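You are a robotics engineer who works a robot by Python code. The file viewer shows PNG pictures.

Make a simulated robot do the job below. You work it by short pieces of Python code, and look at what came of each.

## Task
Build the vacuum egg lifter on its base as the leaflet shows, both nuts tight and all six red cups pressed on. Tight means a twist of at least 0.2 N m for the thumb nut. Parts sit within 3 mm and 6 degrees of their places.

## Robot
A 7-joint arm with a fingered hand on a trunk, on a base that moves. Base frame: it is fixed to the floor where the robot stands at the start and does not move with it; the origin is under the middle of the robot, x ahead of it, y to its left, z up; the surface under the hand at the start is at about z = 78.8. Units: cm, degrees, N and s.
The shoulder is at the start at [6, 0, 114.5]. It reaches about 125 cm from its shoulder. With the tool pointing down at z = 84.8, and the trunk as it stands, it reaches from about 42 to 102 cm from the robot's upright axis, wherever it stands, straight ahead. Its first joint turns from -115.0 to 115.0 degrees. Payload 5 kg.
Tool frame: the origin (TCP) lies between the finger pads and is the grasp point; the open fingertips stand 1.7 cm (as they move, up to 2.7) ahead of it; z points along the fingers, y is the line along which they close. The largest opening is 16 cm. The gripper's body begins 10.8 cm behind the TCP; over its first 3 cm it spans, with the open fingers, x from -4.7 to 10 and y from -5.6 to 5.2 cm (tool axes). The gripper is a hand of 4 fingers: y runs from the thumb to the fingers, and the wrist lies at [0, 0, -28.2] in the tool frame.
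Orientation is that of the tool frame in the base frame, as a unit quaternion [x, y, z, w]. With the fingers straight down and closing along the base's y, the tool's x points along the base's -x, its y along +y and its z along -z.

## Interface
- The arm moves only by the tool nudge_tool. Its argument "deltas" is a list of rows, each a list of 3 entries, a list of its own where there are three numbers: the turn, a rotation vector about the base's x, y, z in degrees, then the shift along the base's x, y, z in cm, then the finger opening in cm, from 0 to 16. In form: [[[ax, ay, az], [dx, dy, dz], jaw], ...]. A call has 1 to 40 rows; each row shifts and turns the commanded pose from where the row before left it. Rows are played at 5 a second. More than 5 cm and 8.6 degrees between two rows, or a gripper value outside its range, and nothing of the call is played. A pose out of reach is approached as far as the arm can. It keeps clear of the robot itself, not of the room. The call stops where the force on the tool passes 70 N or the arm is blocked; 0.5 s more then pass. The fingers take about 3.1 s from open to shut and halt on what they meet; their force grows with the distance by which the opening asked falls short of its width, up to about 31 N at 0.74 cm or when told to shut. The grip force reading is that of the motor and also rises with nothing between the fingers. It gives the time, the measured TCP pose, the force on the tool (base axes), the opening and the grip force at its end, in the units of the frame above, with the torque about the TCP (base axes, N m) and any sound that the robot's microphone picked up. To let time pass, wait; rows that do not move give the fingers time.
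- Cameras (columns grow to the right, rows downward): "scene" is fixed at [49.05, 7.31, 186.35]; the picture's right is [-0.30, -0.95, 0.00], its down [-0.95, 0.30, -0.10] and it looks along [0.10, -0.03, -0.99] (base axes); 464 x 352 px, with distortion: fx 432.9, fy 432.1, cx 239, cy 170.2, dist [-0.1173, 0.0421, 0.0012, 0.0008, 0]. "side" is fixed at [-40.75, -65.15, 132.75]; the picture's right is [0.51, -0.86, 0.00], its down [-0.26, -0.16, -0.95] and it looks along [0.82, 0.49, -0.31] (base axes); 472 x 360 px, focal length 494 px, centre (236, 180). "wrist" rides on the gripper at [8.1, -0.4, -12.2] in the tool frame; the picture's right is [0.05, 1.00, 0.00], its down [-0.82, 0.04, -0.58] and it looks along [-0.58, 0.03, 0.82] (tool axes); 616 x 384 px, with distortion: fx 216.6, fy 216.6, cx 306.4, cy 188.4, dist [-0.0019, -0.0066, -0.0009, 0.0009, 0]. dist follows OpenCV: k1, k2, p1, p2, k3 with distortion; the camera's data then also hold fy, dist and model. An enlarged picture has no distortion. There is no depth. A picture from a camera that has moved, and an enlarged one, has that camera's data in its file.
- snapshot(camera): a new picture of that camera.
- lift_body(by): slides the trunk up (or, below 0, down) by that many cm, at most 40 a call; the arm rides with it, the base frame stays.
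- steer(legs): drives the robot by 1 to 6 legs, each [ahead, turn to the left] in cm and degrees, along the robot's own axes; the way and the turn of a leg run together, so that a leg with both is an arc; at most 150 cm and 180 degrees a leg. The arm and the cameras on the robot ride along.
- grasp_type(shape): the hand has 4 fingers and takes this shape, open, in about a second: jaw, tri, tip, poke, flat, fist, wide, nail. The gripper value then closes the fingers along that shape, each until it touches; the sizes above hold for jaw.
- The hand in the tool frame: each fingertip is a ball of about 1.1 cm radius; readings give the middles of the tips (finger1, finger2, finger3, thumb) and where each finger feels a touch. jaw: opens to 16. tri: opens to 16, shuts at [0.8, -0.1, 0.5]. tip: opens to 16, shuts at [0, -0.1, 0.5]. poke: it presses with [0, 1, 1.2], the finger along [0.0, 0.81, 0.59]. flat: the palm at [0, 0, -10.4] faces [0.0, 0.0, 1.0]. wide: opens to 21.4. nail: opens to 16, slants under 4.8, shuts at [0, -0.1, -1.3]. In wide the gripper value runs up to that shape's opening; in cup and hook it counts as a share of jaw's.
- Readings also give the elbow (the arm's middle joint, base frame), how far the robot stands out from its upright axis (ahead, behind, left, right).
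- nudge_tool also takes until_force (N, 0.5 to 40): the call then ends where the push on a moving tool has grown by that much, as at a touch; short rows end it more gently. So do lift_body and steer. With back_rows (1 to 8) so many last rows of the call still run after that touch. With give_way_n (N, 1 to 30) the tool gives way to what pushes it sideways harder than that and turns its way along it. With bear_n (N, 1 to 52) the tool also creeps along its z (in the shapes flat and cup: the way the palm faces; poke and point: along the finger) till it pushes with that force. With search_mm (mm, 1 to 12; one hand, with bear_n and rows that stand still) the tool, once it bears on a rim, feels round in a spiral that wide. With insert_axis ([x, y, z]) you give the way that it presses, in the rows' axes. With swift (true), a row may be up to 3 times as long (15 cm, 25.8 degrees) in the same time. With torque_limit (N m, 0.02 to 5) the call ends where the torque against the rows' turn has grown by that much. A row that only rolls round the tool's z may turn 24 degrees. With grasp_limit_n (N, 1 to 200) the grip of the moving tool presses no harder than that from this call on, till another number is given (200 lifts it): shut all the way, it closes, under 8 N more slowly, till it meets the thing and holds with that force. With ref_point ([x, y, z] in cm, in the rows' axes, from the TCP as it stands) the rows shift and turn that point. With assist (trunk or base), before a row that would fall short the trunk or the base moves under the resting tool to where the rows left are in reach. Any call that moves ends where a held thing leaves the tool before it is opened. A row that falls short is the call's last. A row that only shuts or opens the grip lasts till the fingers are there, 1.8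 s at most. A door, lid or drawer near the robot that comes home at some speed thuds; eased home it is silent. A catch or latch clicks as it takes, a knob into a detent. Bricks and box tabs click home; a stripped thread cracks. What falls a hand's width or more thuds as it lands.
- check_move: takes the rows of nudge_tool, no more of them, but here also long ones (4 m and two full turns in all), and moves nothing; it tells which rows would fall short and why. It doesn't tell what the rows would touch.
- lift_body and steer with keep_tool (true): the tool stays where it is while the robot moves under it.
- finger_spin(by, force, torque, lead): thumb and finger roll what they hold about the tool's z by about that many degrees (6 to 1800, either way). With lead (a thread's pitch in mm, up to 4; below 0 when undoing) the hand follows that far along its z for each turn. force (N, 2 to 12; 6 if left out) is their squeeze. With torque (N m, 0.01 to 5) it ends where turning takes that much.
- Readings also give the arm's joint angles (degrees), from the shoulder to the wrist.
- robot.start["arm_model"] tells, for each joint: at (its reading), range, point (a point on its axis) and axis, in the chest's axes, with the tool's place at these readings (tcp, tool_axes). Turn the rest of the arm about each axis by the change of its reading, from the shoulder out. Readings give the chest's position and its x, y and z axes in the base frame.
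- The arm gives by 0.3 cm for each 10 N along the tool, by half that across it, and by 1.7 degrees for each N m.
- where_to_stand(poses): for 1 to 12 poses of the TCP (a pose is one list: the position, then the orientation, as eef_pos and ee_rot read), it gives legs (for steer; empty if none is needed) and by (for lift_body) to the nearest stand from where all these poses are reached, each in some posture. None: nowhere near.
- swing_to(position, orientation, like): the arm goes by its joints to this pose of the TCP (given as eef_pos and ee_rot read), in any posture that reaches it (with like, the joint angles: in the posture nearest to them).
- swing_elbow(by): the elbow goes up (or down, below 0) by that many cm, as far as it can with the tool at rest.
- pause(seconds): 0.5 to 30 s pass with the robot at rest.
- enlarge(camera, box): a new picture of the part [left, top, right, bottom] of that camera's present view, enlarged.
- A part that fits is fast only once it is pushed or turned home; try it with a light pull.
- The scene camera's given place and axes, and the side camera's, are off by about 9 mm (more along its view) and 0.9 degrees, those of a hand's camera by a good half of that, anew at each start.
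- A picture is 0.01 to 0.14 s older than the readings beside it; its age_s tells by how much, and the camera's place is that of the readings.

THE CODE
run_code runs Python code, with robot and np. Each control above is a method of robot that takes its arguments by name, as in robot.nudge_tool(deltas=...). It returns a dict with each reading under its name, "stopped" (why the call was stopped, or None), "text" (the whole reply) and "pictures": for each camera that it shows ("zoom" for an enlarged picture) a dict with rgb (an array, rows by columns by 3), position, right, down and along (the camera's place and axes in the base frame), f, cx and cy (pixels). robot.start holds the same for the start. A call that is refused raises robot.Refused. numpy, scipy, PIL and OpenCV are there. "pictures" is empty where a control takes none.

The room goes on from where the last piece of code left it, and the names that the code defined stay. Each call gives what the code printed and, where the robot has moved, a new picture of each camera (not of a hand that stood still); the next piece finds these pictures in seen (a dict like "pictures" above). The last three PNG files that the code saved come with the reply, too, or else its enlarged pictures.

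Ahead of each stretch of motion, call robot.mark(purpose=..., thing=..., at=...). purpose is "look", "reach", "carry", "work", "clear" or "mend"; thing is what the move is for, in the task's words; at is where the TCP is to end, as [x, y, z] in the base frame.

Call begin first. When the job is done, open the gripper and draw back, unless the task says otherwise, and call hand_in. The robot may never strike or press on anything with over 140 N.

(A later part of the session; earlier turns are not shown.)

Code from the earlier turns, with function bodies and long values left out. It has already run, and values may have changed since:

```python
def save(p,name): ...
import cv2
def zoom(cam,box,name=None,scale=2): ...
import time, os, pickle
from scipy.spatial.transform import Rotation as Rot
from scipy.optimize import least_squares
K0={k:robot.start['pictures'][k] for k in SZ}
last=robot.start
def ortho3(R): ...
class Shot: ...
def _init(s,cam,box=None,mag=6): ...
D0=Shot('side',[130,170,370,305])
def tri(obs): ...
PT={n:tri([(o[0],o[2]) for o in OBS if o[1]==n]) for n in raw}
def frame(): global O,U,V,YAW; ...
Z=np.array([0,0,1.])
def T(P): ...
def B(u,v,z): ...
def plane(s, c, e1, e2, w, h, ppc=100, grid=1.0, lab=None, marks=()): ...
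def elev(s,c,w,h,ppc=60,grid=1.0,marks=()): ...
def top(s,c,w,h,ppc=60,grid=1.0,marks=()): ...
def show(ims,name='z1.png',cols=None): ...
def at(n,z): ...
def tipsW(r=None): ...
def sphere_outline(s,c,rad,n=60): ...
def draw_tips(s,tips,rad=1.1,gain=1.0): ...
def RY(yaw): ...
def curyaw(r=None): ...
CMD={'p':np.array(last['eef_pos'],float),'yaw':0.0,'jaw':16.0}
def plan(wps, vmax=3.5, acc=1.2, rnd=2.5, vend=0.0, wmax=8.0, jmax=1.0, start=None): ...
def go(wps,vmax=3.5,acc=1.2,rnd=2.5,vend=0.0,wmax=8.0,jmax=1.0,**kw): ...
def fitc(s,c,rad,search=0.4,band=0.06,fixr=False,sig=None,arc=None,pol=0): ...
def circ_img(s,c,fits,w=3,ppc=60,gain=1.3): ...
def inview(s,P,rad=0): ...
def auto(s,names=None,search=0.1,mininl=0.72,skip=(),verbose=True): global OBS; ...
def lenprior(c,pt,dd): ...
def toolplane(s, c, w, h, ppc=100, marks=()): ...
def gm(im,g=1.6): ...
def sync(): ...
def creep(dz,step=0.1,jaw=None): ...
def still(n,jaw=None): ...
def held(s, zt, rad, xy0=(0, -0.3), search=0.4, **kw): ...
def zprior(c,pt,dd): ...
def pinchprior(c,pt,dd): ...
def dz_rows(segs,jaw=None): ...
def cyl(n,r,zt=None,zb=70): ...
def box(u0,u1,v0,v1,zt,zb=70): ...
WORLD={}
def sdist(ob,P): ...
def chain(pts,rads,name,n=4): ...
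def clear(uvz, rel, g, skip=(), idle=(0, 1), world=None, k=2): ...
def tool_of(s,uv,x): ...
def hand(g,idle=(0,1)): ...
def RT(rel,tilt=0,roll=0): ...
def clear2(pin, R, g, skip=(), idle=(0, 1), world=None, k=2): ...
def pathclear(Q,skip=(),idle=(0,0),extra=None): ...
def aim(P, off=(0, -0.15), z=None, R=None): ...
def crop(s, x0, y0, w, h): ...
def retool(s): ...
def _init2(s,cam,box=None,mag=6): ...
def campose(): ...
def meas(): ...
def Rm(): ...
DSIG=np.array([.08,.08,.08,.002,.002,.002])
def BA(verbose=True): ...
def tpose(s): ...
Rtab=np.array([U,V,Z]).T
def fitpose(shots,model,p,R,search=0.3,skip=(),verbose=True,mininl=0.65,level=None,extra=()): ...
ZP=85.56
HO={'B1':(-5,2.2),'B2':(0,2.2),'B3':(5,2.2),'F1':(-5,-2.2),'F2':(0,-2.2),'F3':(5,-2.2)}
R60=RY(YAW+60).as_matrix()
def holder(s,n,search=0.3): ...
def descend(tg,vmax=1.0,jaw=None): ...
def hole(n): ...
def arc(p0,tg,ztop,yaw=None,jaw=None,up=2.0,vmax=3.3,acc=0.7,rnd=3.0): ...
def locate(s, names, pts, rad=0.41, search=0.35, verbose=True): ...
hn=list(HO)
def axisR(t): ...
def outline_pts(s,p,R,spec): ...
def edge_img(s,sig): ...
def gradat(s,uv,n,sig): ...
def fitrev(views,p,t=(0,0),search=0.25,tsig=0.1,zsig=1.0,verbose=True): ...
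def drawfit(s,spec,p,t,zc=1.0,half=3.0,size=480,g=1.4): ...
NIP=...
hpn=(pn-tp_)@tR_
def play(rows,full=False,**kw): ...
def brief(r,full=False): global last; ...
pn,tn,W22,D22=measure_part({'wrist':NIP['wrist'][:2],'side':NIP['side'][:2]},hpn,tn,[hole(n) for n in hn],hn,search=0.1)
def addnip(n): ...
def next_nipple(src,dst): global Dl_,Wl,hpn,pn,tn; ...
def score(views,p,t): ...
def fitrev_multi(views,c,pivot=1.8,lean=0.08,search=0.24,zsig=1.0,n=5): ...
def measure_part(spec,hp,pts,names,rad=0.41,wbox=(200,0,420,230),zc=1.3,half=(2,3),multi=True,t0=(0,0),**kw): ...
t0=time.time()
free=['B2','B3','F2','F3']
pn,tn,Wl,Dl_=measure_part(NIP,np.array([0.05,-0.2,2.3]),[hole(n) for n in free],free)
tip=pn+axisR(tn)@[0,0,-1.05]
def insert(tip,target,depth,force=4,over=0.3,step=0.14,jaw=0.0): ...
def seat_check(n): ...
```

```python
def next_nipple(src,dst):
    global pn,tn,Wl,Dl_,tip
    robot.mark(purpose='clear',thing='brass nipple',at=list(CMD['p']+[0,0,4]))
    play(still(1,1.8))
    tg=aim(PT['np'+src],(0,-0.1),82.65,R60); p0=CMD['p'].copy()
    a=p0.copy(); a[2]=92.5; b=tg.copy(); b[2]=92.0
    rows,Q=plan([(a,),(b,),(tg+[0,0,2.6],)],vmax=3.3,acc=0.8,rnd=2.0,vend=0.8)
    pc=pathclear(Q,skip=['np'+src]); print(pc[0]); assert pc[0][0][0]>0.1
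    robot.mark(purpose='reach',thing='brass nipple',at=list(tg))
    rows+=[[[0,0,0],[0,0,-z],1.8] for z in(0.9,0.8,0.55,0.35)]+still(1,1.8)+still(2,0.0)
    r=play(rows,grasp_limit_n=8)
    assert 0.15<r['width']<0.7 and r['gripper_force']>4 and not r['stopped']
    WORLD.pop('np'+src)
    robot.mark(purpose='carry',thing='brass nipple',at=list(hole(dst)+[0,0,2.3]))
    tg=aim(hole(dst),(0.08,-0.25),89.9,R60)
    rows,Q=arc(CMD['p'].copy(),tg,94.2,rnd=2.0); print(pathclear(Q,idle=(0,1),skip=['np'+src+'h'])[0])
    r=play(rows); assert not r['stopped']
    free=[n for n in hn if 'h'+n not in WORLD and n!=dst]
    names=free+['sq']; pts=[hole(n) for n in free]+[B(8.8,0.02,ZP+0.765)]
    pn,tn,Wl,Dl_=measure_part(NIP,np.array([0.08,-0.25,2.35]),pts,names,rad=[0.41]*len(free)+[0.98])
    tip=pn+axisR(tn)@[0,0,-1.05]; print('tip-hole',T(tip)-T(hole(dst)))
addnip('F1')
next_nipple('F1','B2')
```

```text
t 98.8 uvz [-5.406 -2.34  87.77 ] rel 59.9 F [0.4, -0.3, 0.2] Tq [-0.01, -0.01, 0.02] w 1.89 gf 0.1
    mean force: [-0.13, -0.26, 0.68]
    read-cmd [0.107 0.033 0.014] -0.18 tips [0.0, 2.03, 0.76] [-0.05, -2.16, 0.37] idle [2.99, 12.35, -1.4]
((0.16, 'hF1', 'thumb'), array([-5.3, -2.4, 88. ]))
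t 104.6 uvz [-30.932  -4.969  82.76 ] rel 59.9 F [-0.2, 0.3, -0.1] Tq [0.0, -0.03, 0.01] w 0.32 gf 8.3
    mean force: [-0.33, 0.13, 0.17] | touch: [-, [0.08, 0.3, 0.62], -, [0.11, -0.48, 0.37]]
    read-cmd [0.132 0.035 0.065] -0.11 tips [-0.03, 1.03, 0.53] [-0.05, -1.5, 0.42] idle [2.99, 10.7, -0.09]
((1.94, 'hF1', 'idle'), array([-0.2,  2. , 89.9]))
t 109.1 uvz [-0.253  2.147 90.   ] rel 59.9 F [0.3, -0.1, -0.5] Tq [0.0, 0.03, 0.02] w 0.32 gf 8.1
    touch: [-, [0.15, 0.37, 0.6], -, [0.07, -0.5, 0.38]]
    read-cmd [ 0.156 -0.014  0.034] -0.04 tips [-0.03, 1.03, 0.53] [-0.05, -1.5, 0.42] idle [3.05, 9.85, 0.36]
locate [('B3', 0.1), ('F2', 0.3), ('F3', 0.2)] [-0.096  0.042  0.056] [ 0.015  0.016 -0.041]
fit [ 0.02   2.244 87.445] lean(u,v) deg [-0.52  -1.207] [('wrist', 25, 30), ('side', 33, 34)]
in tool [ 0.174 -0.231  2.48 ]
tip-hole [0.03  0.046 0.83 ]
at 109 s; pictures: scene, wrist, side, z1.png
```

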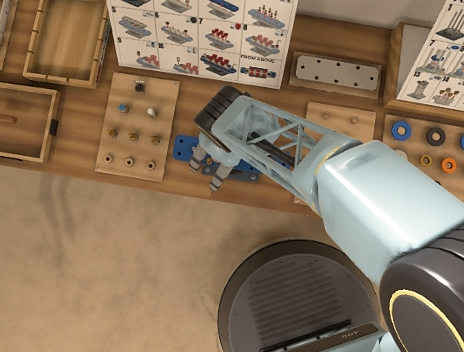

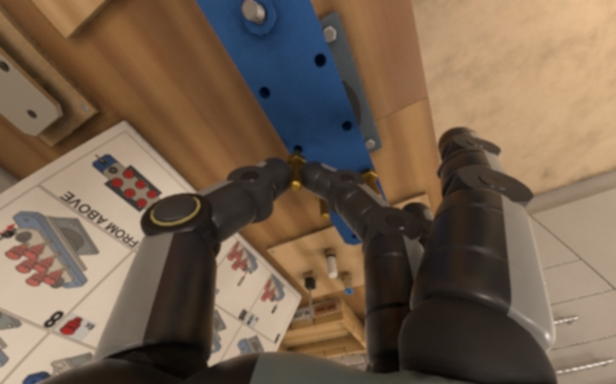

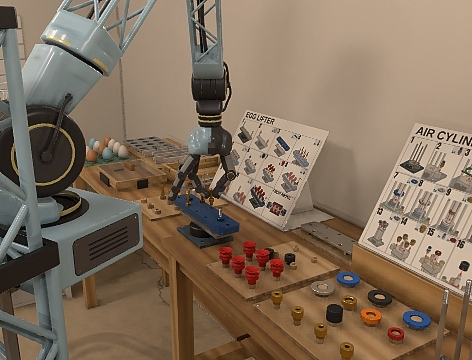

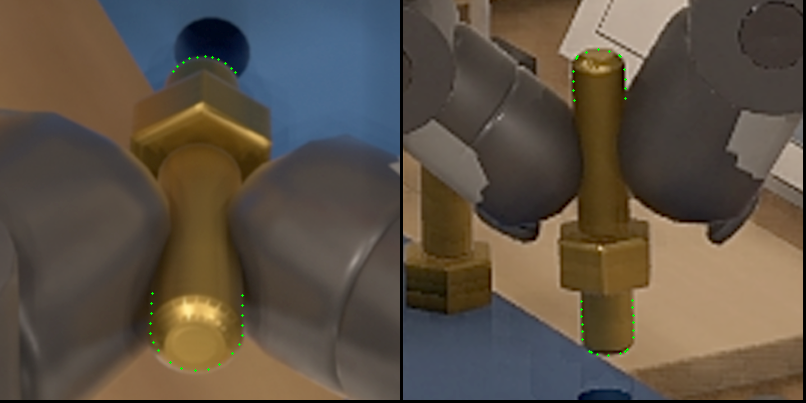

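```python
e=insert(tip,hole('B2'),1.05); show(seat_check('B2'),'z2.png')
assert -0.15<e<0.35 and last['stopped']
addnip('B2'); next_nipple('B3','F2')
```

```text
t 112.3 uvz [-0.343  2.213 87.94 ] rel 59.9 F [0.0, 0.6, 1.2] Tq [-0.01, 0.03, 0.01] w 0.31 gf 8.3
    touch: [-, [0.06, 0.28, 0.53], -, [0.24, -0.5, 0.32]] | stopped in row 13: the force on the tool changed by as much as was asked; the commanded pose now lies on the row's line, as far along as the tool got
    read-cmd [ 0.096 -0.051  0.   ] -0.18 tips [-0.03, 1.03, 0.53] [-0.05, -1.5, 0.42] idle [3.05, 9.85, 0.36]
went 1.9307526781612552 expected 1.8797800599077334
t 114.0 uvz [-0.348  2.222 87.89 ] rel 59.9 F [-0.6, -0.1, -0.4] Tq [-0.01, 0.02, 0.01] w 1.68 gf 0.0
    mean force: [0.07, -0.06, 0.56]
    read-cmd [ 0.102 -0.047 -0.05 ] -0.18 tips [0.0, 1.93, 0.7] [-0.08, -2.2, 0.39] idle [3.02, 11.67, -0.78]
((0.24, 'hB2', 'thumb'), array([-0.3,  2.1, 88.3]))
t 119.3 uvz [-19.937   1.546  82.59 ] rel 59.9 F [-0.8, 1.0, -0.5] Tq [0.06, 0.03, 0.02] w 0.32 gf 7.7
    mean force: [-0.25, 0.48, 0.04] | touch: [-, [-0.05, 0.28, 0.62], -, [-0.05, -0.51, 0.32]]
    read-cmd [-0.007 -0.01  -0.061] -0.18 tips [-0.03, 1.08, 0.56] [0.03, -1.49, 0.46] idle [3.0, 10.69, -0.17]
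((1.34, 'hB2', 'thumb'), array([-0.2, -2.4, 89.9]))
t 123.0 uvz [-0.242 -2.218 89.88 ] rel 59.9 F [-0.6, 0.1, -0.8] Tq [-0.01, -0.04, 0.01] w 0.38 gf 7.9
    touch: [-, [0.0, 0.38, 0.63], -, [-0.07, -0.42, 0.41]]
    read-cmd [ 0.1   -0.065  0.071] -0.08 tips [-0.03, 1.08, 0.56] [0.03, -1.49, 0.46] idle [2.99, 9.31, 0.36]
locate [('B3', 0.3), ('F3', 0.3)] [-0.044  0.04  -0.11 ] [ 0.025  0.018 -0.029]
fit [ 0.076 -2.112 87.48 ] lean(u,v) deg [-1.391 -1.641] [('wrist', 26, 30), ('side', 32, 34)]
in tool [ 0.082 -0.276  2.474]
tip-hole [0.102 0.098 0.866]
at 123 s; pictures: scene, wrist, side, z2.png, z1.png
```

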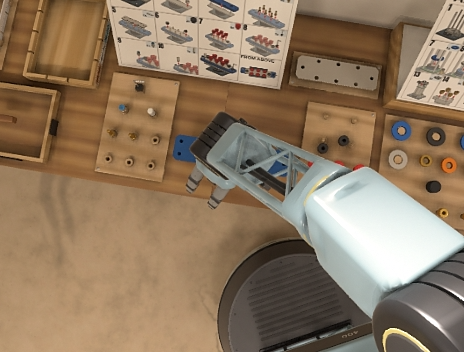

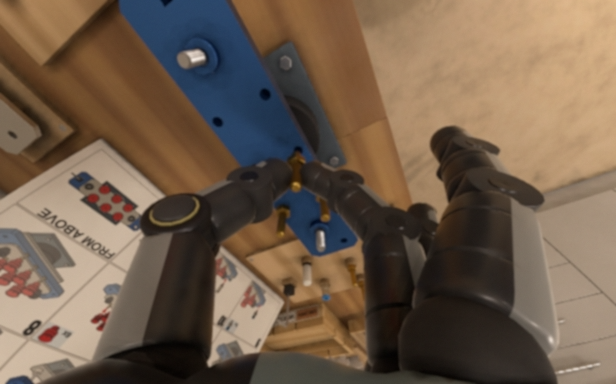

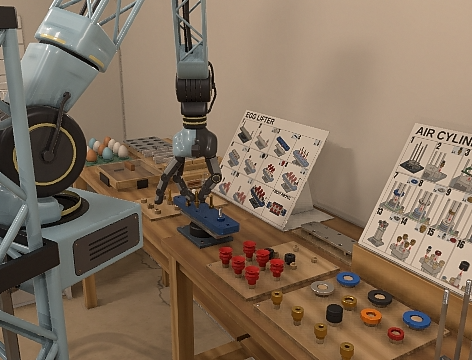

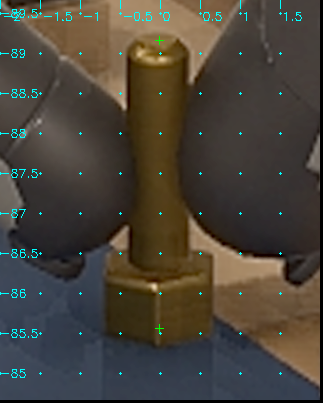

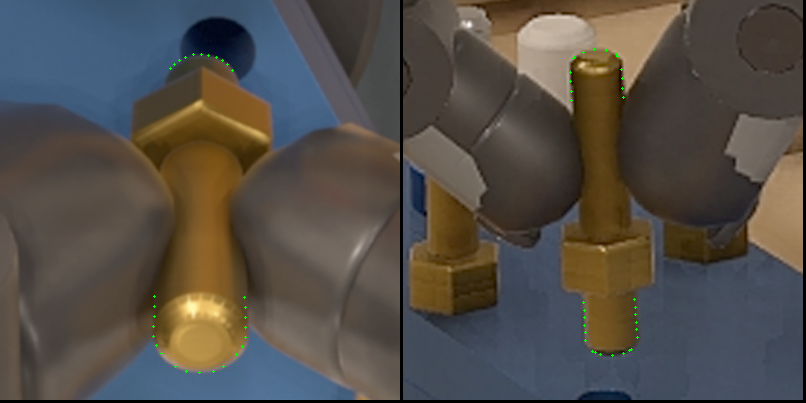

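```python
def locate(s,names,pts,rad=0.41,search=0.35,verbose=True):
    for it in range(2):
        ob=[]
        for i,(n,c) in enumerate(zip(names,pts)):
            r_=rad if np.isscalar(rad) else rad[i]
            if not inview(s,c,r_): continue
            kw={}
            if n.startswith('*'):   # partly hidden: use the half toward the camera
                d=s.pose()[0]-c; a=np.degrees(np.arctan2(d[1],d[0])); kw=dict(arc=(a-95,a+95),fixr=True)
            f=fitc(s,c,r_,search=search if it==0 else 0.06,**kw)
            if f is None or f['inl']<0.7 or abs(f['r']-r_)>0.045: continue
            ob.append((n,c,f['uv'],max(0.35,0.01/f['res'])))
        def res(d): return np.concatenate([(s.projn(c,None,d)*s.f+[s.cx,s.cy]-uv)/sg for n,c,uv,sg in ob]+[d/DSIG])
        s.d=least_squares(res,s.d,loss='soft_l1',x_scale=DSIG).x
    if verbose: print('locate',[(n,round(float(np.linalg.norm(s.proj(c)-uv)),1)) for n,c,uv,sg in ob],s.d[:3],np.degrees(s.d[3:]))
    return len(ob)
def next_nipple(src,dst):
    global pn,tn,Wl,Dl_,tip
    robot.mark(purpose='clear',thing='brass nipple',at=list(CMD['p']+[0,0,4]))
    play(still(1,1.8))
    tg=aim(PT['np'+src],(0,-0.1),82.65,R60); p0=CMD['p'].copy()
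    a=p0.copy(); a[2]=92.5; b=tg.copy(); b[2]=92.0
    rows,Q=plan([(a,),(b,),(tg+[0,0,2.6],)],vmax=3.3,acc=0.8,rnd=2.0,vend=0.8)
    pc=pathclear(Q,skip=['np'+src]); print(pc[0]); assert pc[0][0][0]>0.1
    robot.mark(purpose='reach',thing='brass nipple',at=list(tg))
    rows+=[[[0,0,0],[0,0,-z],1.8] for z in(0.9,0.8,0.55,0.35)]+still(1,1.8)+still(2,0.0)
    r=play(rows,grasp_limit_n=8)
    assert 0.15<r['width']<0.7 and r['gripper_force']>4 and not r['stopped']
    WORLD.pop('np'+src)
    robot.mark(purpose='carry',thing='brass nipple',at=list(hole(dst)+[0,0,2.3]))
    tg=aim(hole(dst),(0.1,-0.28),90.0,R60)
    rows,Q=arc(CMD['p'].copy(),tg,94.2,rnd=2.0); print(pathclear(Q,idle=(0,1),skip=['np'+src+'h'])[0])
    r=play(rows); assert not r['stopped']
    free=[n for n in hn if 'h'+n not in WORLD and n!=dst]
    names=free+['*'+dst,'*boss']; pts=[hole(n) for n in free+[dst]]+[B(8.8,0.02,ZP+0.765)]
    pn,tn,Wl,Dl_=measure_part(NIP,np.array([0.08,-0.25,2.45]),pts[:-1],names[:-1])
    tip=pn+axisR(tn)@[0,0,-1.05]; print('tip-hole',T(tip)-T(hole(dst)))
e=insert(tip,hole('F2'),1.05); show(seat_check('F2'),'z2.png')
assert -0.15<e<0.35 and last['stopped']
addnip('F2'); next_nipple('B2','B3')
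```

```text
t 126.2 uvz [-0.338 -2.358 87.99 ] rel 59.9 F [-0.1, 0.4, 1.9] Tq [0.0, -0.04, -0.03] w 0.42 gf 7.2
    touch: [-, [0.07, 0.3, 0.58], -, [-0.01, -0.51, 0.41]] | stopped in row 13: the force on the tool changed by as much as was asked; the commanded pose now lies on the row's line, as far along as the tool got
    read-cmd [0.011 0.05  0.   ] -0.07 tips [-0.03, 1.08, 0.56] [0.03, -1.49, 0.46] idle [2.99, 9.31, 0.36]
went 1.9674378888193615 expected 1.9156679583527023
t 127.7 uvz [-0.343 -2.327 87.88 ] rel 59.9 F [0.4, 0.5, -0.7] Tq [-0.01, 0.05, 0.02] w 1.8 gf 0.0
    mean force: [0.1, -0.03, 0.58]
    read-cmd [ 0.091  0.06  -0.066] -0.04 tips [-0.04, 2.02, 0.71] [-0.01, -2.19, 0.43] idle [2.98, 12.28, -1.29]
((0.18, 'hF2', 'thumb'), array([-0.2, -2.4, 88.2]))
t 133.5 uvz [-25.499   1.454  82.51 ] rel 59.9 F [-0.7, 0.5, 0.5] Tq [0.03, -0.01, -0.02] w 0.57 gf 8.5
    mean force: [-0.3, 0.33, 0.09] | touch: [-, [0.02, 0.3, 0.61], -, [0.03, -0.52, 0.26]]
    read-cmd [-0.057  0.059 -0.118] -0.11 tips [0.06, 1.11, 0.59] [0.0, -1.55, 0.26] idle [3.01, 10.71, -0.14]
((1.55, 'npF1h', 'idle'), array([-25.4,   1.4,  82.9]))
t 137.8 uvz [ 4.65   2.099 90.02 ] rel 59.9 F [0.2, -0.2, -0.8] Tq [-0.03, -0.02, -0.02] w 0.58 gf 8.0
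    touch: [-, [0.07, 0.36, 0.61], -, [-0.04, -0.62, 0.39]]
    read-cmd [0.082 0.041 0.021] -0.10 tips [0.06, 1.11, 0.59] [0.0, -1.52, 0.29] idle [3.04, 9.38, 0.43]
locate [('F3', 0.3), ('*B3', 0.3)] [ 0.007  0.019 -0.076] [ 0.006  0.004 -0.015]
fit [ 5.305  2.005 87.533] lean(u,v) deg [-7.402  3.436] [('wrist', 23, 30), ('side', 19, 34)]
in tool [ 0.533 -0.239  2.412]
tip-hole [ 0.44  -0.277  0.929]
at 138 s; pictures: scene, wrist, side, z2.png, z1.png
```

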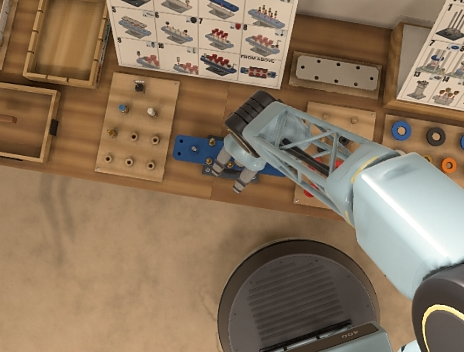

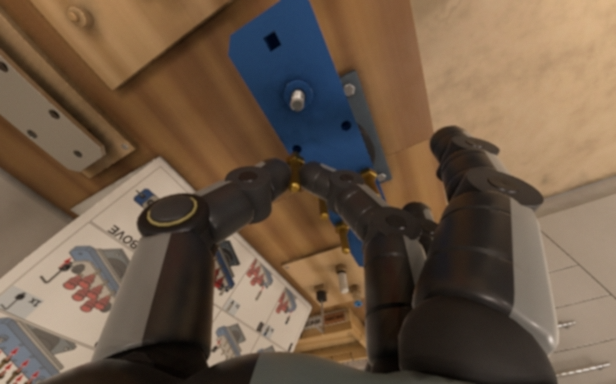

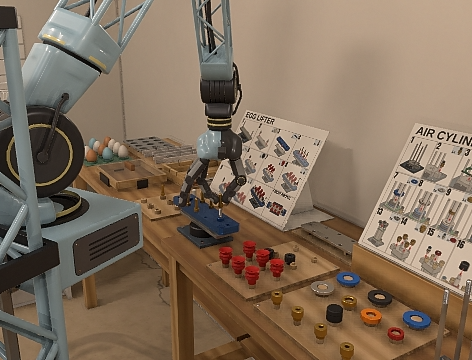

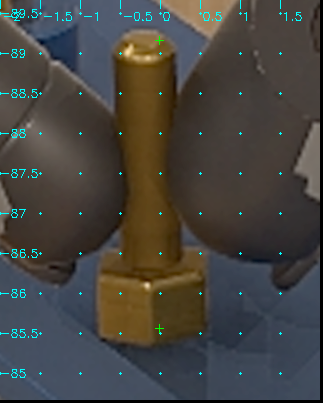

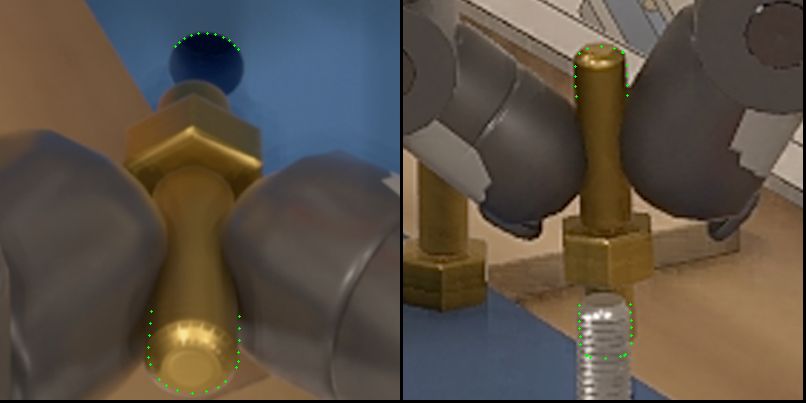

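```python
tp_,tR_=tpose(Wl); c=tp_+tR_@[0.05,-0.3,2.38]
sp={'wrist':NIP['wrist'],'side':NIP['side'][:2]}
pn,tn=fitrev_multi([(Wl,sp['wrist']),(Dl_,sp['side'])],c,lean=0.04,search=0.12,n=3); print((pn-tp_)@tR_)
tip=pn+axisR(tn)@[0,0,-1.05]; print('tip-hole',T(tip)-T(hole('B3')))
show([drawfit(Wl,sp['wrist'],pn,tn,1.3,2,400),drawfit(Dl_,NIP['side'],pn,tn,1.3,3,400)])
```

```text
fit [ 4.974  2.288 87.535] lean(u,v) deg [-1.118 -1.717] [('wrist', 22, 30), ('side', 14, 15)]
[ 0.105 -0.317  2.411]
tip-hole [-0.005  0.1    0.921]
at 138 s; pictures: z1.png
```

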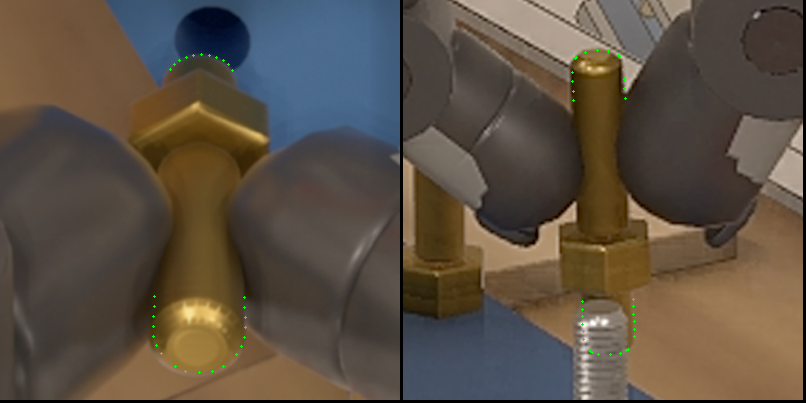

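```python
e=insert(tip,hole('B3'),1.05); show(seat_check('B3'),'z2.png')
assert -0.15<e<0.35 and last['stopped']
_mp=measure_part
def measure_part(spec,hp,pts,names,**kw):
    kw.setdefault('lean',0.04); kw.setdefault('search',0.15); kw.setdefault('n',3)
    return _mp(spec,hp,pts,names,**kw)
addnip('B3'); next_nipple('B1','F3')
```

```text
t 141.0 uvz [ 4.753  2.052 87.98 ] rel 59.9 F [0.8, 0.3, 1.6] Tq [0.01, -0.03, -0.02] w 0.6 gf 7.7
    touch: [-, [0.01, 0.36, 0.48], -, [0.04, -0.47, 0.38]] | stopped in row 13: the force on the tool changed by as much as was asked; the commanded pose now lies on the row's line, as far along as the tool got
    read-cmd [-0.01  -0.004  0.   ] -0.13 tips [0.06, 1.11, 0.59] [0.0, -1.52, 0.29] idle [3.04, 9.38, 0.43]
went 2.009064114628501 expected 1.970858027401323
t 142.5 uvz [ 4.745  2.047 87.93 ] rel 59.9 F [-0.4, 0.5, 0.1] Tq [0.01, -0.03, -0.02] w 1.92 gf 0.1
    mean force: [0.22, -0.11, 0.53]
    read-cmd [-0.017  0.002 -0.046] -0.13 tips [-0.02, 1.93, 0.59] [-0.03, -2.18, 0.35] idle [2.99, 11.72, -0.86]
((0.14, 'hB3', 'thumb'), array([ 4.7,  2. , 88.2]))
t 149.1 uvz [-31.098   1.389  82.69 ] rel 59.9 F [-0.3, 0.1, -0.6] Tq [0.02, -0.01, -0.03] w 0.67 gf 8.3
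    mean force: [0.09, 0.14, -0.15] | touch: [-, [-0.03, 0.33, 0.41], -, [0.14, -0.39, 0.45]]
    read-cmd [0.033 0.177 0.084] -0.14 tips [0.05, 1.24, 0.57] [-0.02, -1.42, 0.28] idle [3.05, 10.79, -0.22]
((1.38, 'hB3', 'thumb'), array([ 4.8, -2.4, 90. ]))
t 153.7 uvz [ 4.779 -2.34  89.99 ] rel 59.9 F [0.3, 1.0, -0.3] Tq [-0.01, 0.02, -0.01] w 0.67 gf 7.9
    touch: [-, [0.04, 0.38, 0.45], -, [-0.07, -0.33, 0.43]]
    read-cmd [-0.031 -0.019  0.025] -0.21 tips [0.05, 1.24, 0.57] [-0.02, -1.42, 0.28] idle [3.01, 9.68, 0.38]
locate [('*F3', 0.0)] [-0.017 -0.029 -0.013] [-0.004  0.003 -0.   ]
fit [ 5.059 -2.272 87.456] lean(u,v) deg [-2.269 -1.887] [('wrist', 25, 30), ('side', 26, 34)]
in tool [ 0.079 -0.239  2.592]
tip-hole [ 0.101 -0.057  0.842]
at 154 s; pictures: scene, wrist, side, z2.png, z1.png
```

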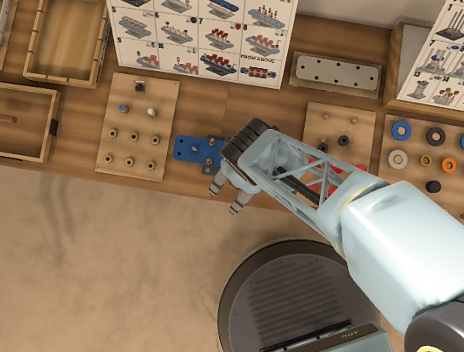

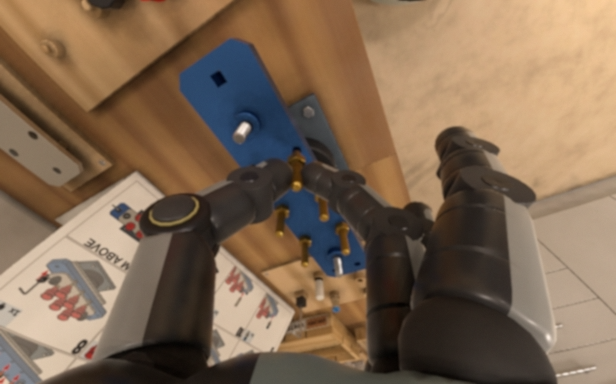

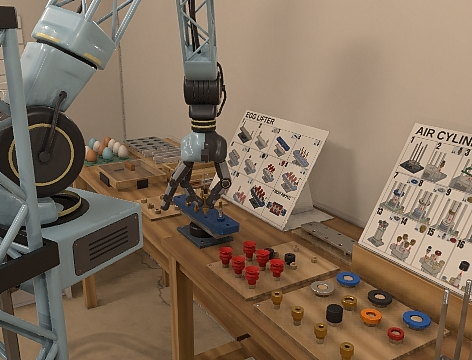

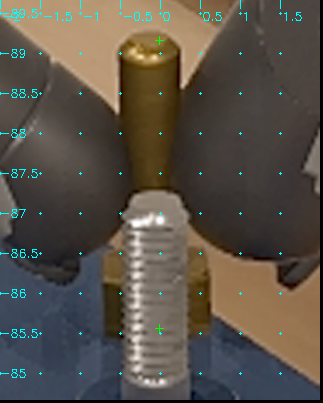

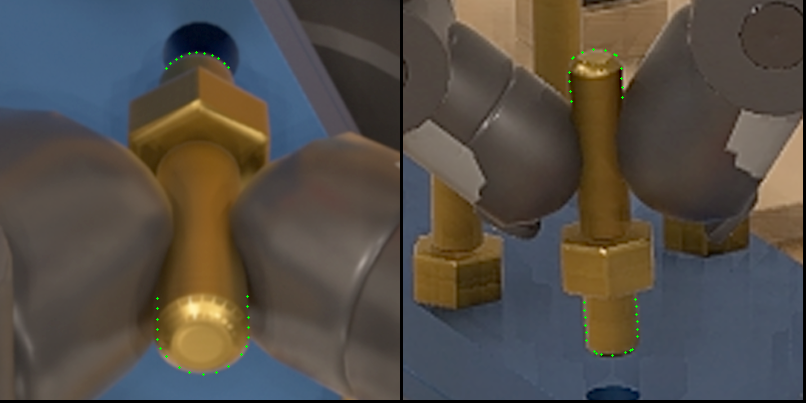

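```python
e=insert(tip,hole('F3'),1.05); show(seat_check('F3'),'z2.png')
assert -0.15<e<0.35 and last['stopped']
addnip('F3')
robot.mark(purpose='clear',thing='brass nipple',at=list(CMD['p']+[0,0,5]))
play(still(1,1.8))
p0=CMD['p'].copy()
go([(p0+[0,0,4.2],),(p0+[0,0,5.5]+1.5*U+2*V,YAW+64)],vmax=2.5,acc=0.8,rnd=1.2)
GC=(PT['gL']+PT['gR'])/2; R90=RY(YAW+90).as_matrix()
robot.mark(purpose='reach',thing='grey plate',at=[GC[0],GC[1],80.95])
brief(robot.grasp_type(shape='jaw')); CMD['jaw']=16
tg=aim(GC,(0,0),84.5,R90)
rows,Q=plan([(tg+[0,0,8.5]-3*V,YAW+88,7.6),(tg+[0,0,3.5],YAW+90,7.0),(tg,)],vmax=3.2,rnd=2.5,jmax=1.0); print(len(rows),pathclear(Q,idle=(0.9,1)),robot.check_move(deltas=rows)['text'])
```

```text
t 156.9 uvz [ 4.683 -2.266 88.12 ] rel 59.9 F [-0.6, 0.3, 2.0] Tq [-0.03, 0.04, 0.01] w 0.69 gf 8.4
    touch: [-, [-0.01, 0.47, 0.54], -, [-0.05, -0.36, 0.25]] | stopped in row 13: the force on the tool changed by as much as was asked; the commanded pose now lies on the row's line, as far along as the tool got
    read-cmd [0.057 0.037 0.   ] -0.11 tips [-0.03, 1.14, 0.5] [-0.02, -1.42, 0.28] idle [3.01, 9.68, 0.38]
went 1.929858869630678 expected 1.8922421422491198
t 158.4 uvz [ 4.661 -2.244 88.02 ] rel 59.9 F [0.1, 0.4, -0.2] Tq [0.01, -0.03, -0.03] w 1.9 gf 0.1
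    mean force: [0.07, 0.11, 0.67]
    read-cmd [ 0.084 -0.052 -0.075] -0.09 tips [-0.12, 1.96, 0.62] [-0.01, -2.1, 0.39] idle [3.02, 11.61, -0.79]
t 160.2 uvz [ 6.127 -0.379 93.47 ] rel 63.5 F [-0.7, 0.2, 0.4] Tq [0.01, 0.01, -0.03] w 1.83 gf 0.1
    read-cmd [-0.002  0.04  -0.107] -0.50 tips [0.02, 2.02, 0.54] [-0.01, -2.1, 0.39] idle [3.0, 12.16, -1.25]
t 161.1 uvz [ 6.127 -0.379 93.45 ] rel 63.5 F [1.0, -0.4, -0.1] Tq [-0.04, -0.02, 0.0] w 15.98 gf 0.0
15 [((2.46, 'grey', 'finger'), array([22.5, 25.5, 84.5])), ((2.65, 'hF3', 'idle'), array([10.5,  5.6, 93.5]))] every row is in reach
fingertips at the last pose, as now bent (base frame): [[63.0, -25.0, 83.8], [64.8, -22.5, 83.7], [65.8, -19.7, 83.8], [80.4, -30.7, 83.8]]
at 161 s; pictures: scene, wrist, side, z2.png
```

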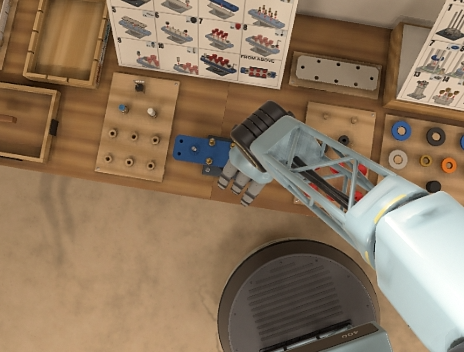

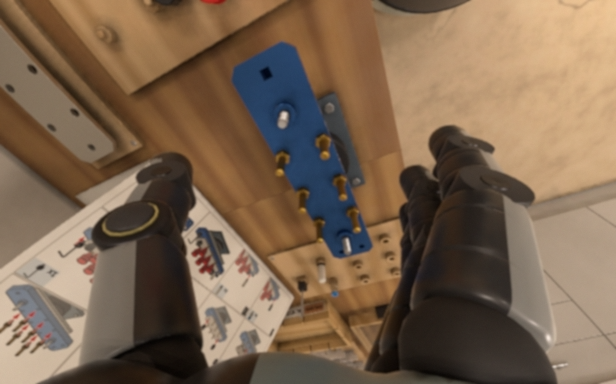

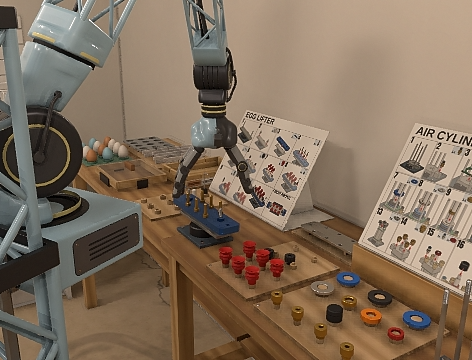

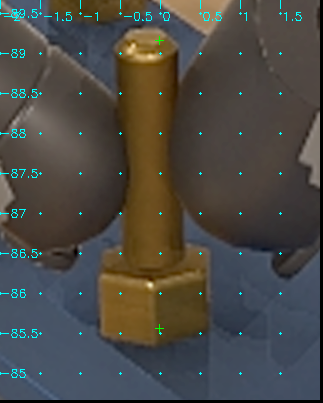

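```python
W23=Shot('wrist',[225,40,385,270]); D23=Shot('side',[170,185,248,245])
robot.mark(purpose='reach',thing='grey plate',at=[GC[0],GC[1],80.95])
r=play(rows)
W24=Shot('wrist',[220,0,390,300])
gn=['gB1','gB2','gB3','gF1','gF2','gF3','gL','gR']; locate(W24,gn,[PT[n] for n in gn],0.485)
tp_,tR_=tpose(W24); print('plate in tool',(GC-tp_)@tR_,((PT['gR']-PT['gL'])/17.6)@tR_,'vision-cmd',tp_-CMD['p'])
show([gm(cv2.resize(D23.im,None,fx=2,fy=2,interpolation=cv2.INTER_CUBIC),1.3),cv2.resize(W24.im,None,fx=0.4,fy=0.4,interpolation=cv2.INTER_AREA)])
```

```text
t 164.6 uvz [22.342 25.651 84.23 ] rel 90.1 F [0.0, -0.2, -0.3] Tq [-0.01, 0.05, -0.02] w 7.15 gf 0.0
    read-cmd [ 0.114 -0.004 -0.268] 0.00 tips [0.03, 4.63, 0.59] [-0.01, -4.72, 0.4] idle [2.99, 4.77, 0.59]
locate [('gB1', 0.2), ('gB2', 0.7), ('gB3', 0.1), ('gF1', 0.3), ('gF2', 0.2), ('gF3', 0.7), ('gL', 0.5)] [-0.018 -0.032  0.084] [ 0.152 -0.009 -0.062]
plate in tool [-0.07   0.043  3.624] [ 1.    -0.002 -0.004] vision-cmd [-0.001 -0.099 -0.182]
at 165 s; pictures: scene, wrist, side, z1.png
```

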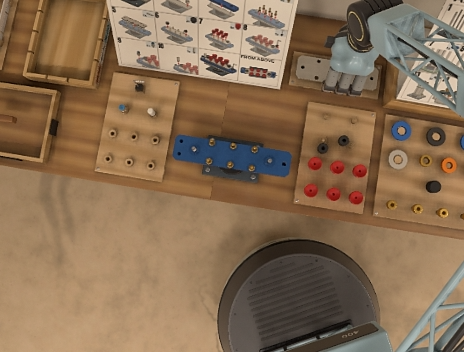

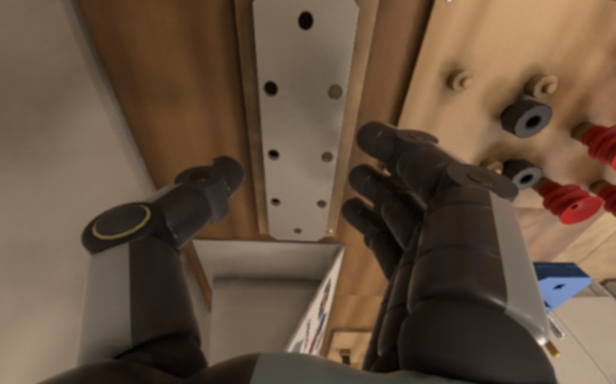

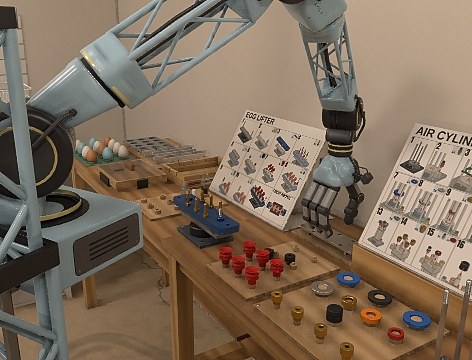

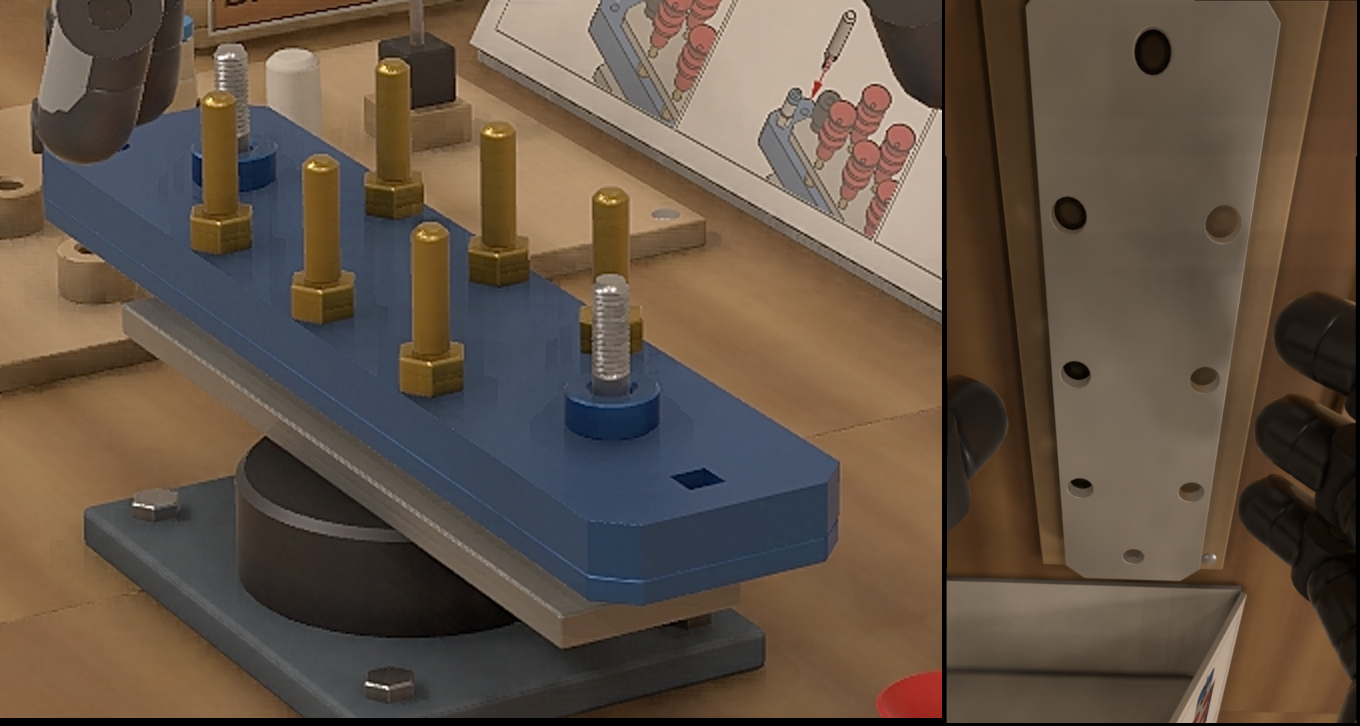

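```python
S24=Shot('scene',[170,130,300,188])
CMD['p']=tp_.copy(); tg=tp_+tR_@np.array([-0.07,0.06,0]); tg[2]=tp_[2]-3.37
r=play(descend(tg,vmax=0.8)+still(1,6.4)+still(2,0.0),grasp_limit_n=18); print(r['fingertips'])
W25=Shot('wrist',[220,0,390,300]); D25=Shot('side',[290,205,368,265])
GREY={k:v for k,v in [('B1',((-5,2.2,0),.485)),('B2',((0,2.2,0),.485)),('B3',((5,2.2,0),.485)),('F1',((-5,-2.2,0),.485)),('F2',((0,-2.2,0),.485)),('F3',((5,-2.2,0),.485)),('L',((-8.8,0,0),.485)),('R',((8.8,0,0),.485))]}
pg,Rg=fitpose([W25],GREY,GC,Rtab); hg=(pg-W25.tp)@W25.tR; hRg=W25.tR.T@Rg; print('in tool',hg,np.degrees(Rot.from_matrix(hRg@np.diag([1,-1,-1])).as_rotvec()))
show([gm(top(S24,B(0,0,ZP+3.6),24,8,50,1,[hole(n)+3.6*Z for n in hn]+[PT['studL'],PT['studR']]),1.2),gm(D25.im,1.3)],cols=1)
```

```text
t 167.8 uvz [22.249 25.592 80.94 ] rel 89.9 F [-0.2, -0.2, 0.5] Tq [0.03, 0.01, 0.0] w 5.57 gf 18.1
    mean force: [-0.14, -0.01, 0.05] | touch: [[3.02, 2.99, 0.5], [-0.01, 3.08, 0.63], [-3.08, 2.99, 0.56], [0.02, -3.0, 0.4]]
    read-cmd [ 0.143  0.055 -0.008] -0.01 tips [0.06, 3.88, 0.54] [0.0, -3.87, 0.41] idle [2.92, 3.89, 0.6]
[[2.92, 3.89, 0.6], [0.06, 3.88, 0.54], [-3.01, 3.9, 0.62], [0.0, -3.87, 0.41]]
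[('wr', 'B1', 0.4), ('wr', 'B2', 0.6), ('wr', 'B3', 0.6), ('wr', 'F1', 0.4), ('wr', 'F2', 0.5), ('wr', 'L', 0.2)]
in tool [ 0.036 -0.101  0.273] [0.24  0.313 0.039]
at 168 s; pictures: scene, wrist, side, z1.png
```

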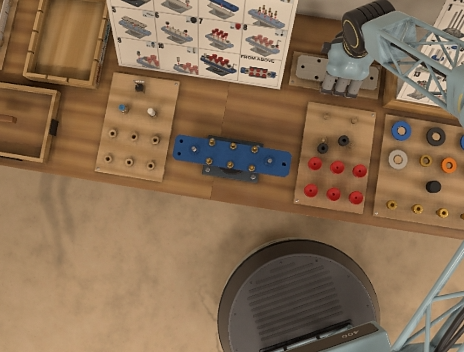

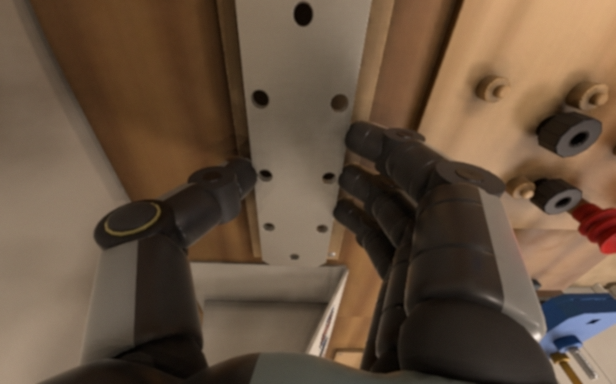

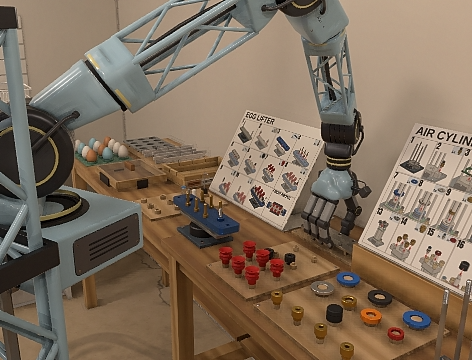

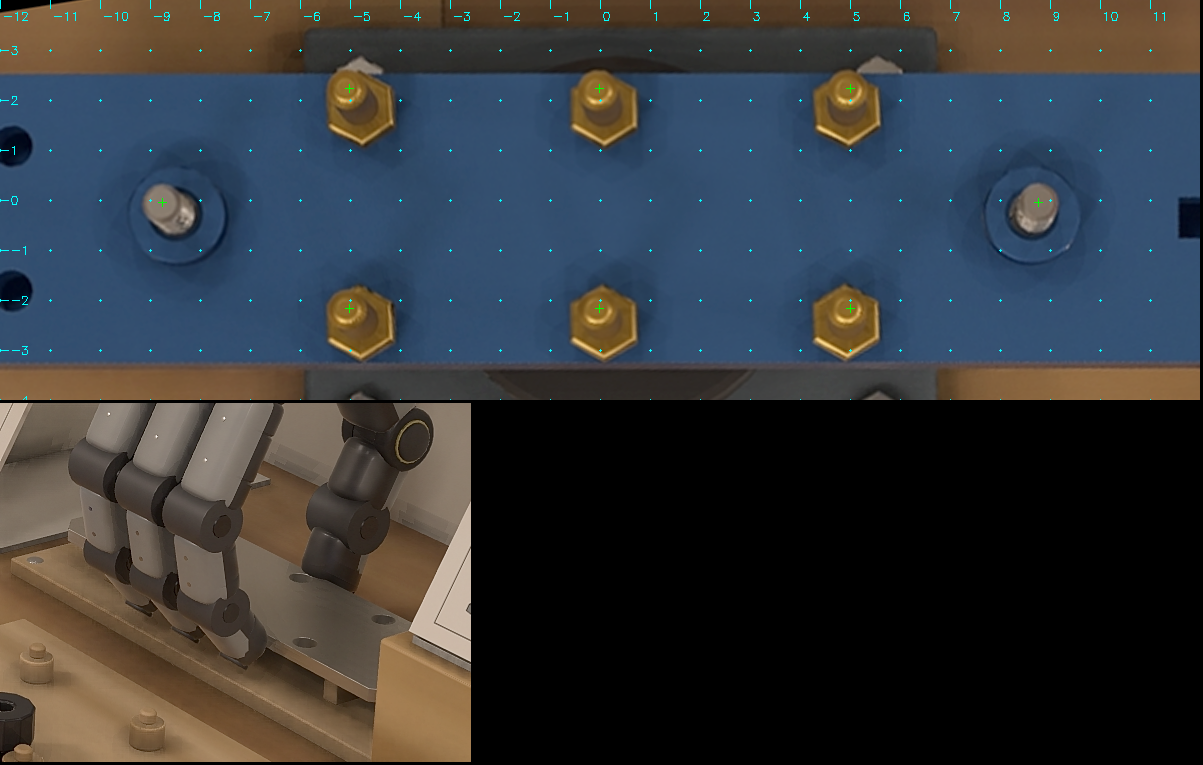

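```python
robot.mark(purpose='carry',thing='grey plate',at=[O[0],O[1],87.1])
p0=CMD['p'].copy(); tg=aim(B(0,0.01,0),hg[:2],90.9,R90)
rows,Q=plan([(p0+[0,0,5],),(B(20.5,16,93.5),),(tg+[0,0,2.6],),(tg,)],vmax=3.0,acc=0.5,rnd=3)
r=play(rows); print(r['fingertips'])
W26=Shot('wrist',[220,0,390,300]); D26=Shot('side',[165,165,255,245]); S26=Shot('scene',[170,125,300,188])
show([cv2.resize(W26.im,None,fx=0.4,fy=0.4,interpolation=cv2.INTER_AREA),gm(D26.im,1.3),S26.im])
pw,Rw=fitpose([W26],GREY,W26.tp+W26.tR@hg,W26.tR@hRg,search=0.15); print('in tool',(pw-W26.tp)@W26.tR,np.degrees(Rot.from_matrix(W26.tR.T@Rw@np.diag([1,-1,-1])).as_rotvec()),T(pw))
```

```text
t 172.5 uvz [-0.269 -0.058 91.07 ] rel 89.9 F [0.2, 0.1, -1.5] Tq [0.03, -0.03, 0.01] w 5.56 gf 17.7
    touch: [[3.02, 3.01, 0.56], [-0.02, 3.05, 0.57], [-3.08, 2.96, 0.58], [0.05, -3.04, 0.37]]
    read-cmd [0.073 0.118 0.167] -0.11 tips [0.06, 3.88, 0.54] [0.0, -3.87, 0.41] idle [2.92, 3.89, 0.6]
[[2.92, 3.89, 0.6], [0.06, 3.88, 0.54], [-3.01, 3.9, 0.62], [0.0, -3.87, 0.41]]
[('wr', 'B1', 0.1), ('wr', 'B2', 0.1), ('wr', 'B3', 0.2), ('wr', 'F1', 0.4), ('wr', 'F2', 0.3), ('wr', 'F3', 0.1), ('wr', 'L', 0.1)]
in tool [ 0.025 -0.105  0.318] [0.097 0.137 0.043] [-0.055  0.002 90.745]
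at 173 s; pictures: scene, wrist, side, z1.png
```

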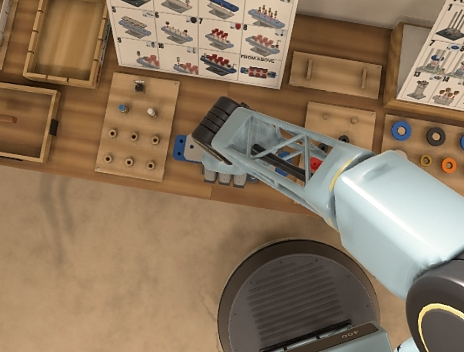

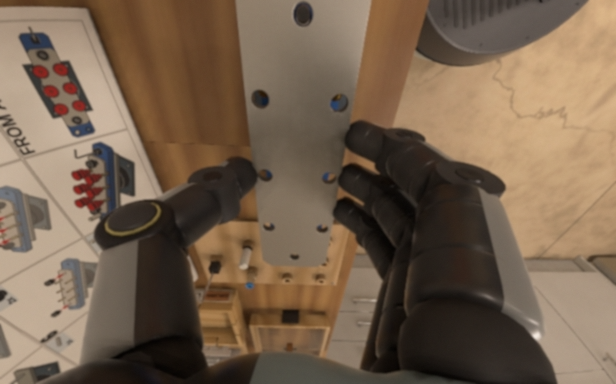

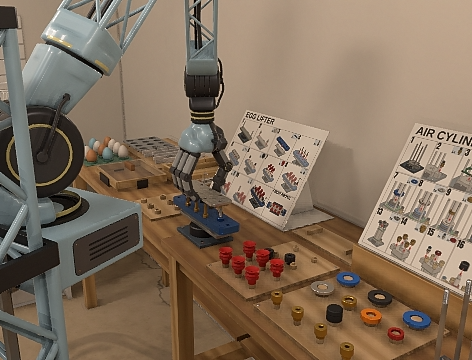

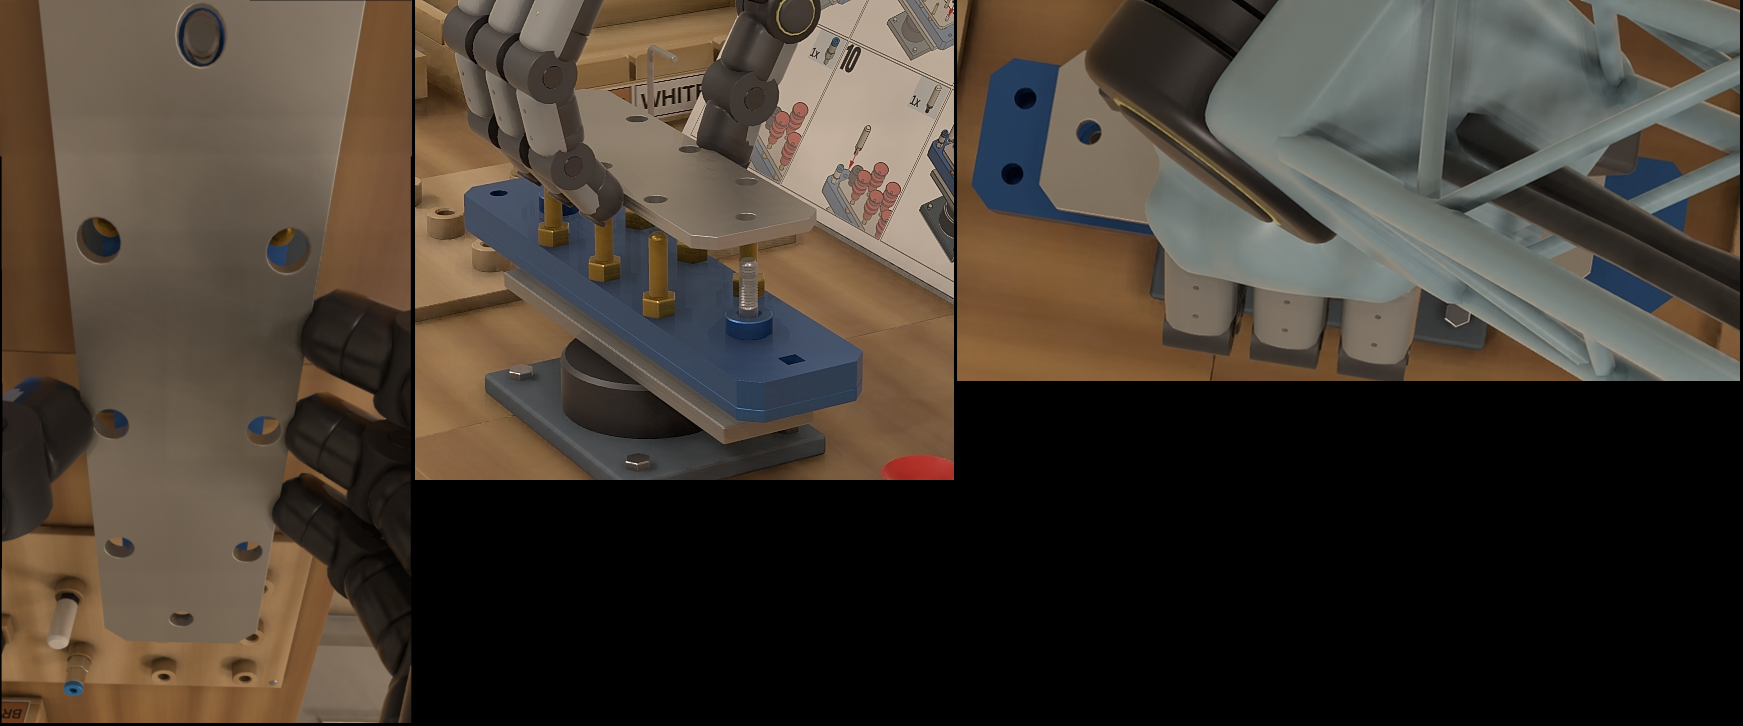

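```python
pg2,Rg2=fitpose([D26,S26],GREY,pw,Rw,search=0.25,skip=[('scene',n) for n in GREY if n!='L']+[('side',n) for n in('L','F1','F2')],level=0.003,mininl=0.55)
print(T(pg2),[T(pg2+Rg2@GREY[n][0]) for n in('L','R')])
show([gm(top(W26,PT['studR'],2.4,2.4,150,0.5,[PT['studR'],pw+Rw@[8.8,0,-0.5]]),1.3)])
```

```text
[('si', 'B1', 0.3), ('si', 'B2', 0.1), ('si', 'B3', 0.5), ('si', 'F3', 0.4), ('si', 'R', 0.3), ('sc', 'L', 0.1)]
[-0.173 -0.005 90.662] [array([-8.973,  0.008, 90.67 ]), array([ 8.627, -0.018, 90.654])]
at 173 s; pictures: z1.png
```

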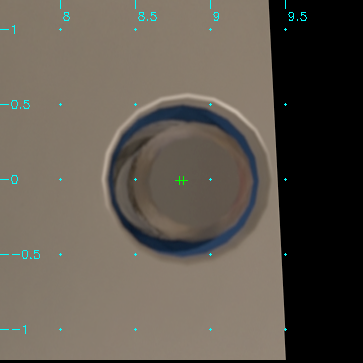

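```python
CMD['p']=pg2-W26.tR@np.array([0.025,-0.105,0.3])
d=0.13*U
rows=[[[0,0,0],[d[0],d[1],-0.35],0.0]]+dz_rows([(-0.4,0.4),(-1.1,0.16),(-1.6,0.4),(-0.7,0.12)])
z0=CMD['p'][2]; r=play(rows,until_force=4); print('went',z0-CMD['p'][2])
D27=Shot('side',[170,185,248,245]); show(gm(cv2.resize(D27.im,None,fx=2,fy=2,interpolation=cv2.INTER_CUBIC),1.3))
```

```text
t 176.6 uvz [-0.225  0.01  87.26 ] rel 89.9 F [0.6, -0.2, -1.2] Tq [-0.03, 0.01, 0.01] w 5.56 gf 18.0
    touch: [[3.05, 2.96, 0.55], [0.04, 2.98, 0.6], [-3.02, 2.99, 0.56], [0.02, -2.96, 0.39]] | stopped in row 18: the force on the tool changed by as much as was asked; the commanded pose now lies on the row's line, as far along as the tool got
    read-cmd [0.084 0.063 0.   ] -0.03 tips [0.06, 3.88, 0.54] [0.0, -3.87, 0.41] idle [2.92, 3.89, 0.6]
went 3.6235884013812836
at 177 s; pictures: scene, wrist, side, z1.png
```

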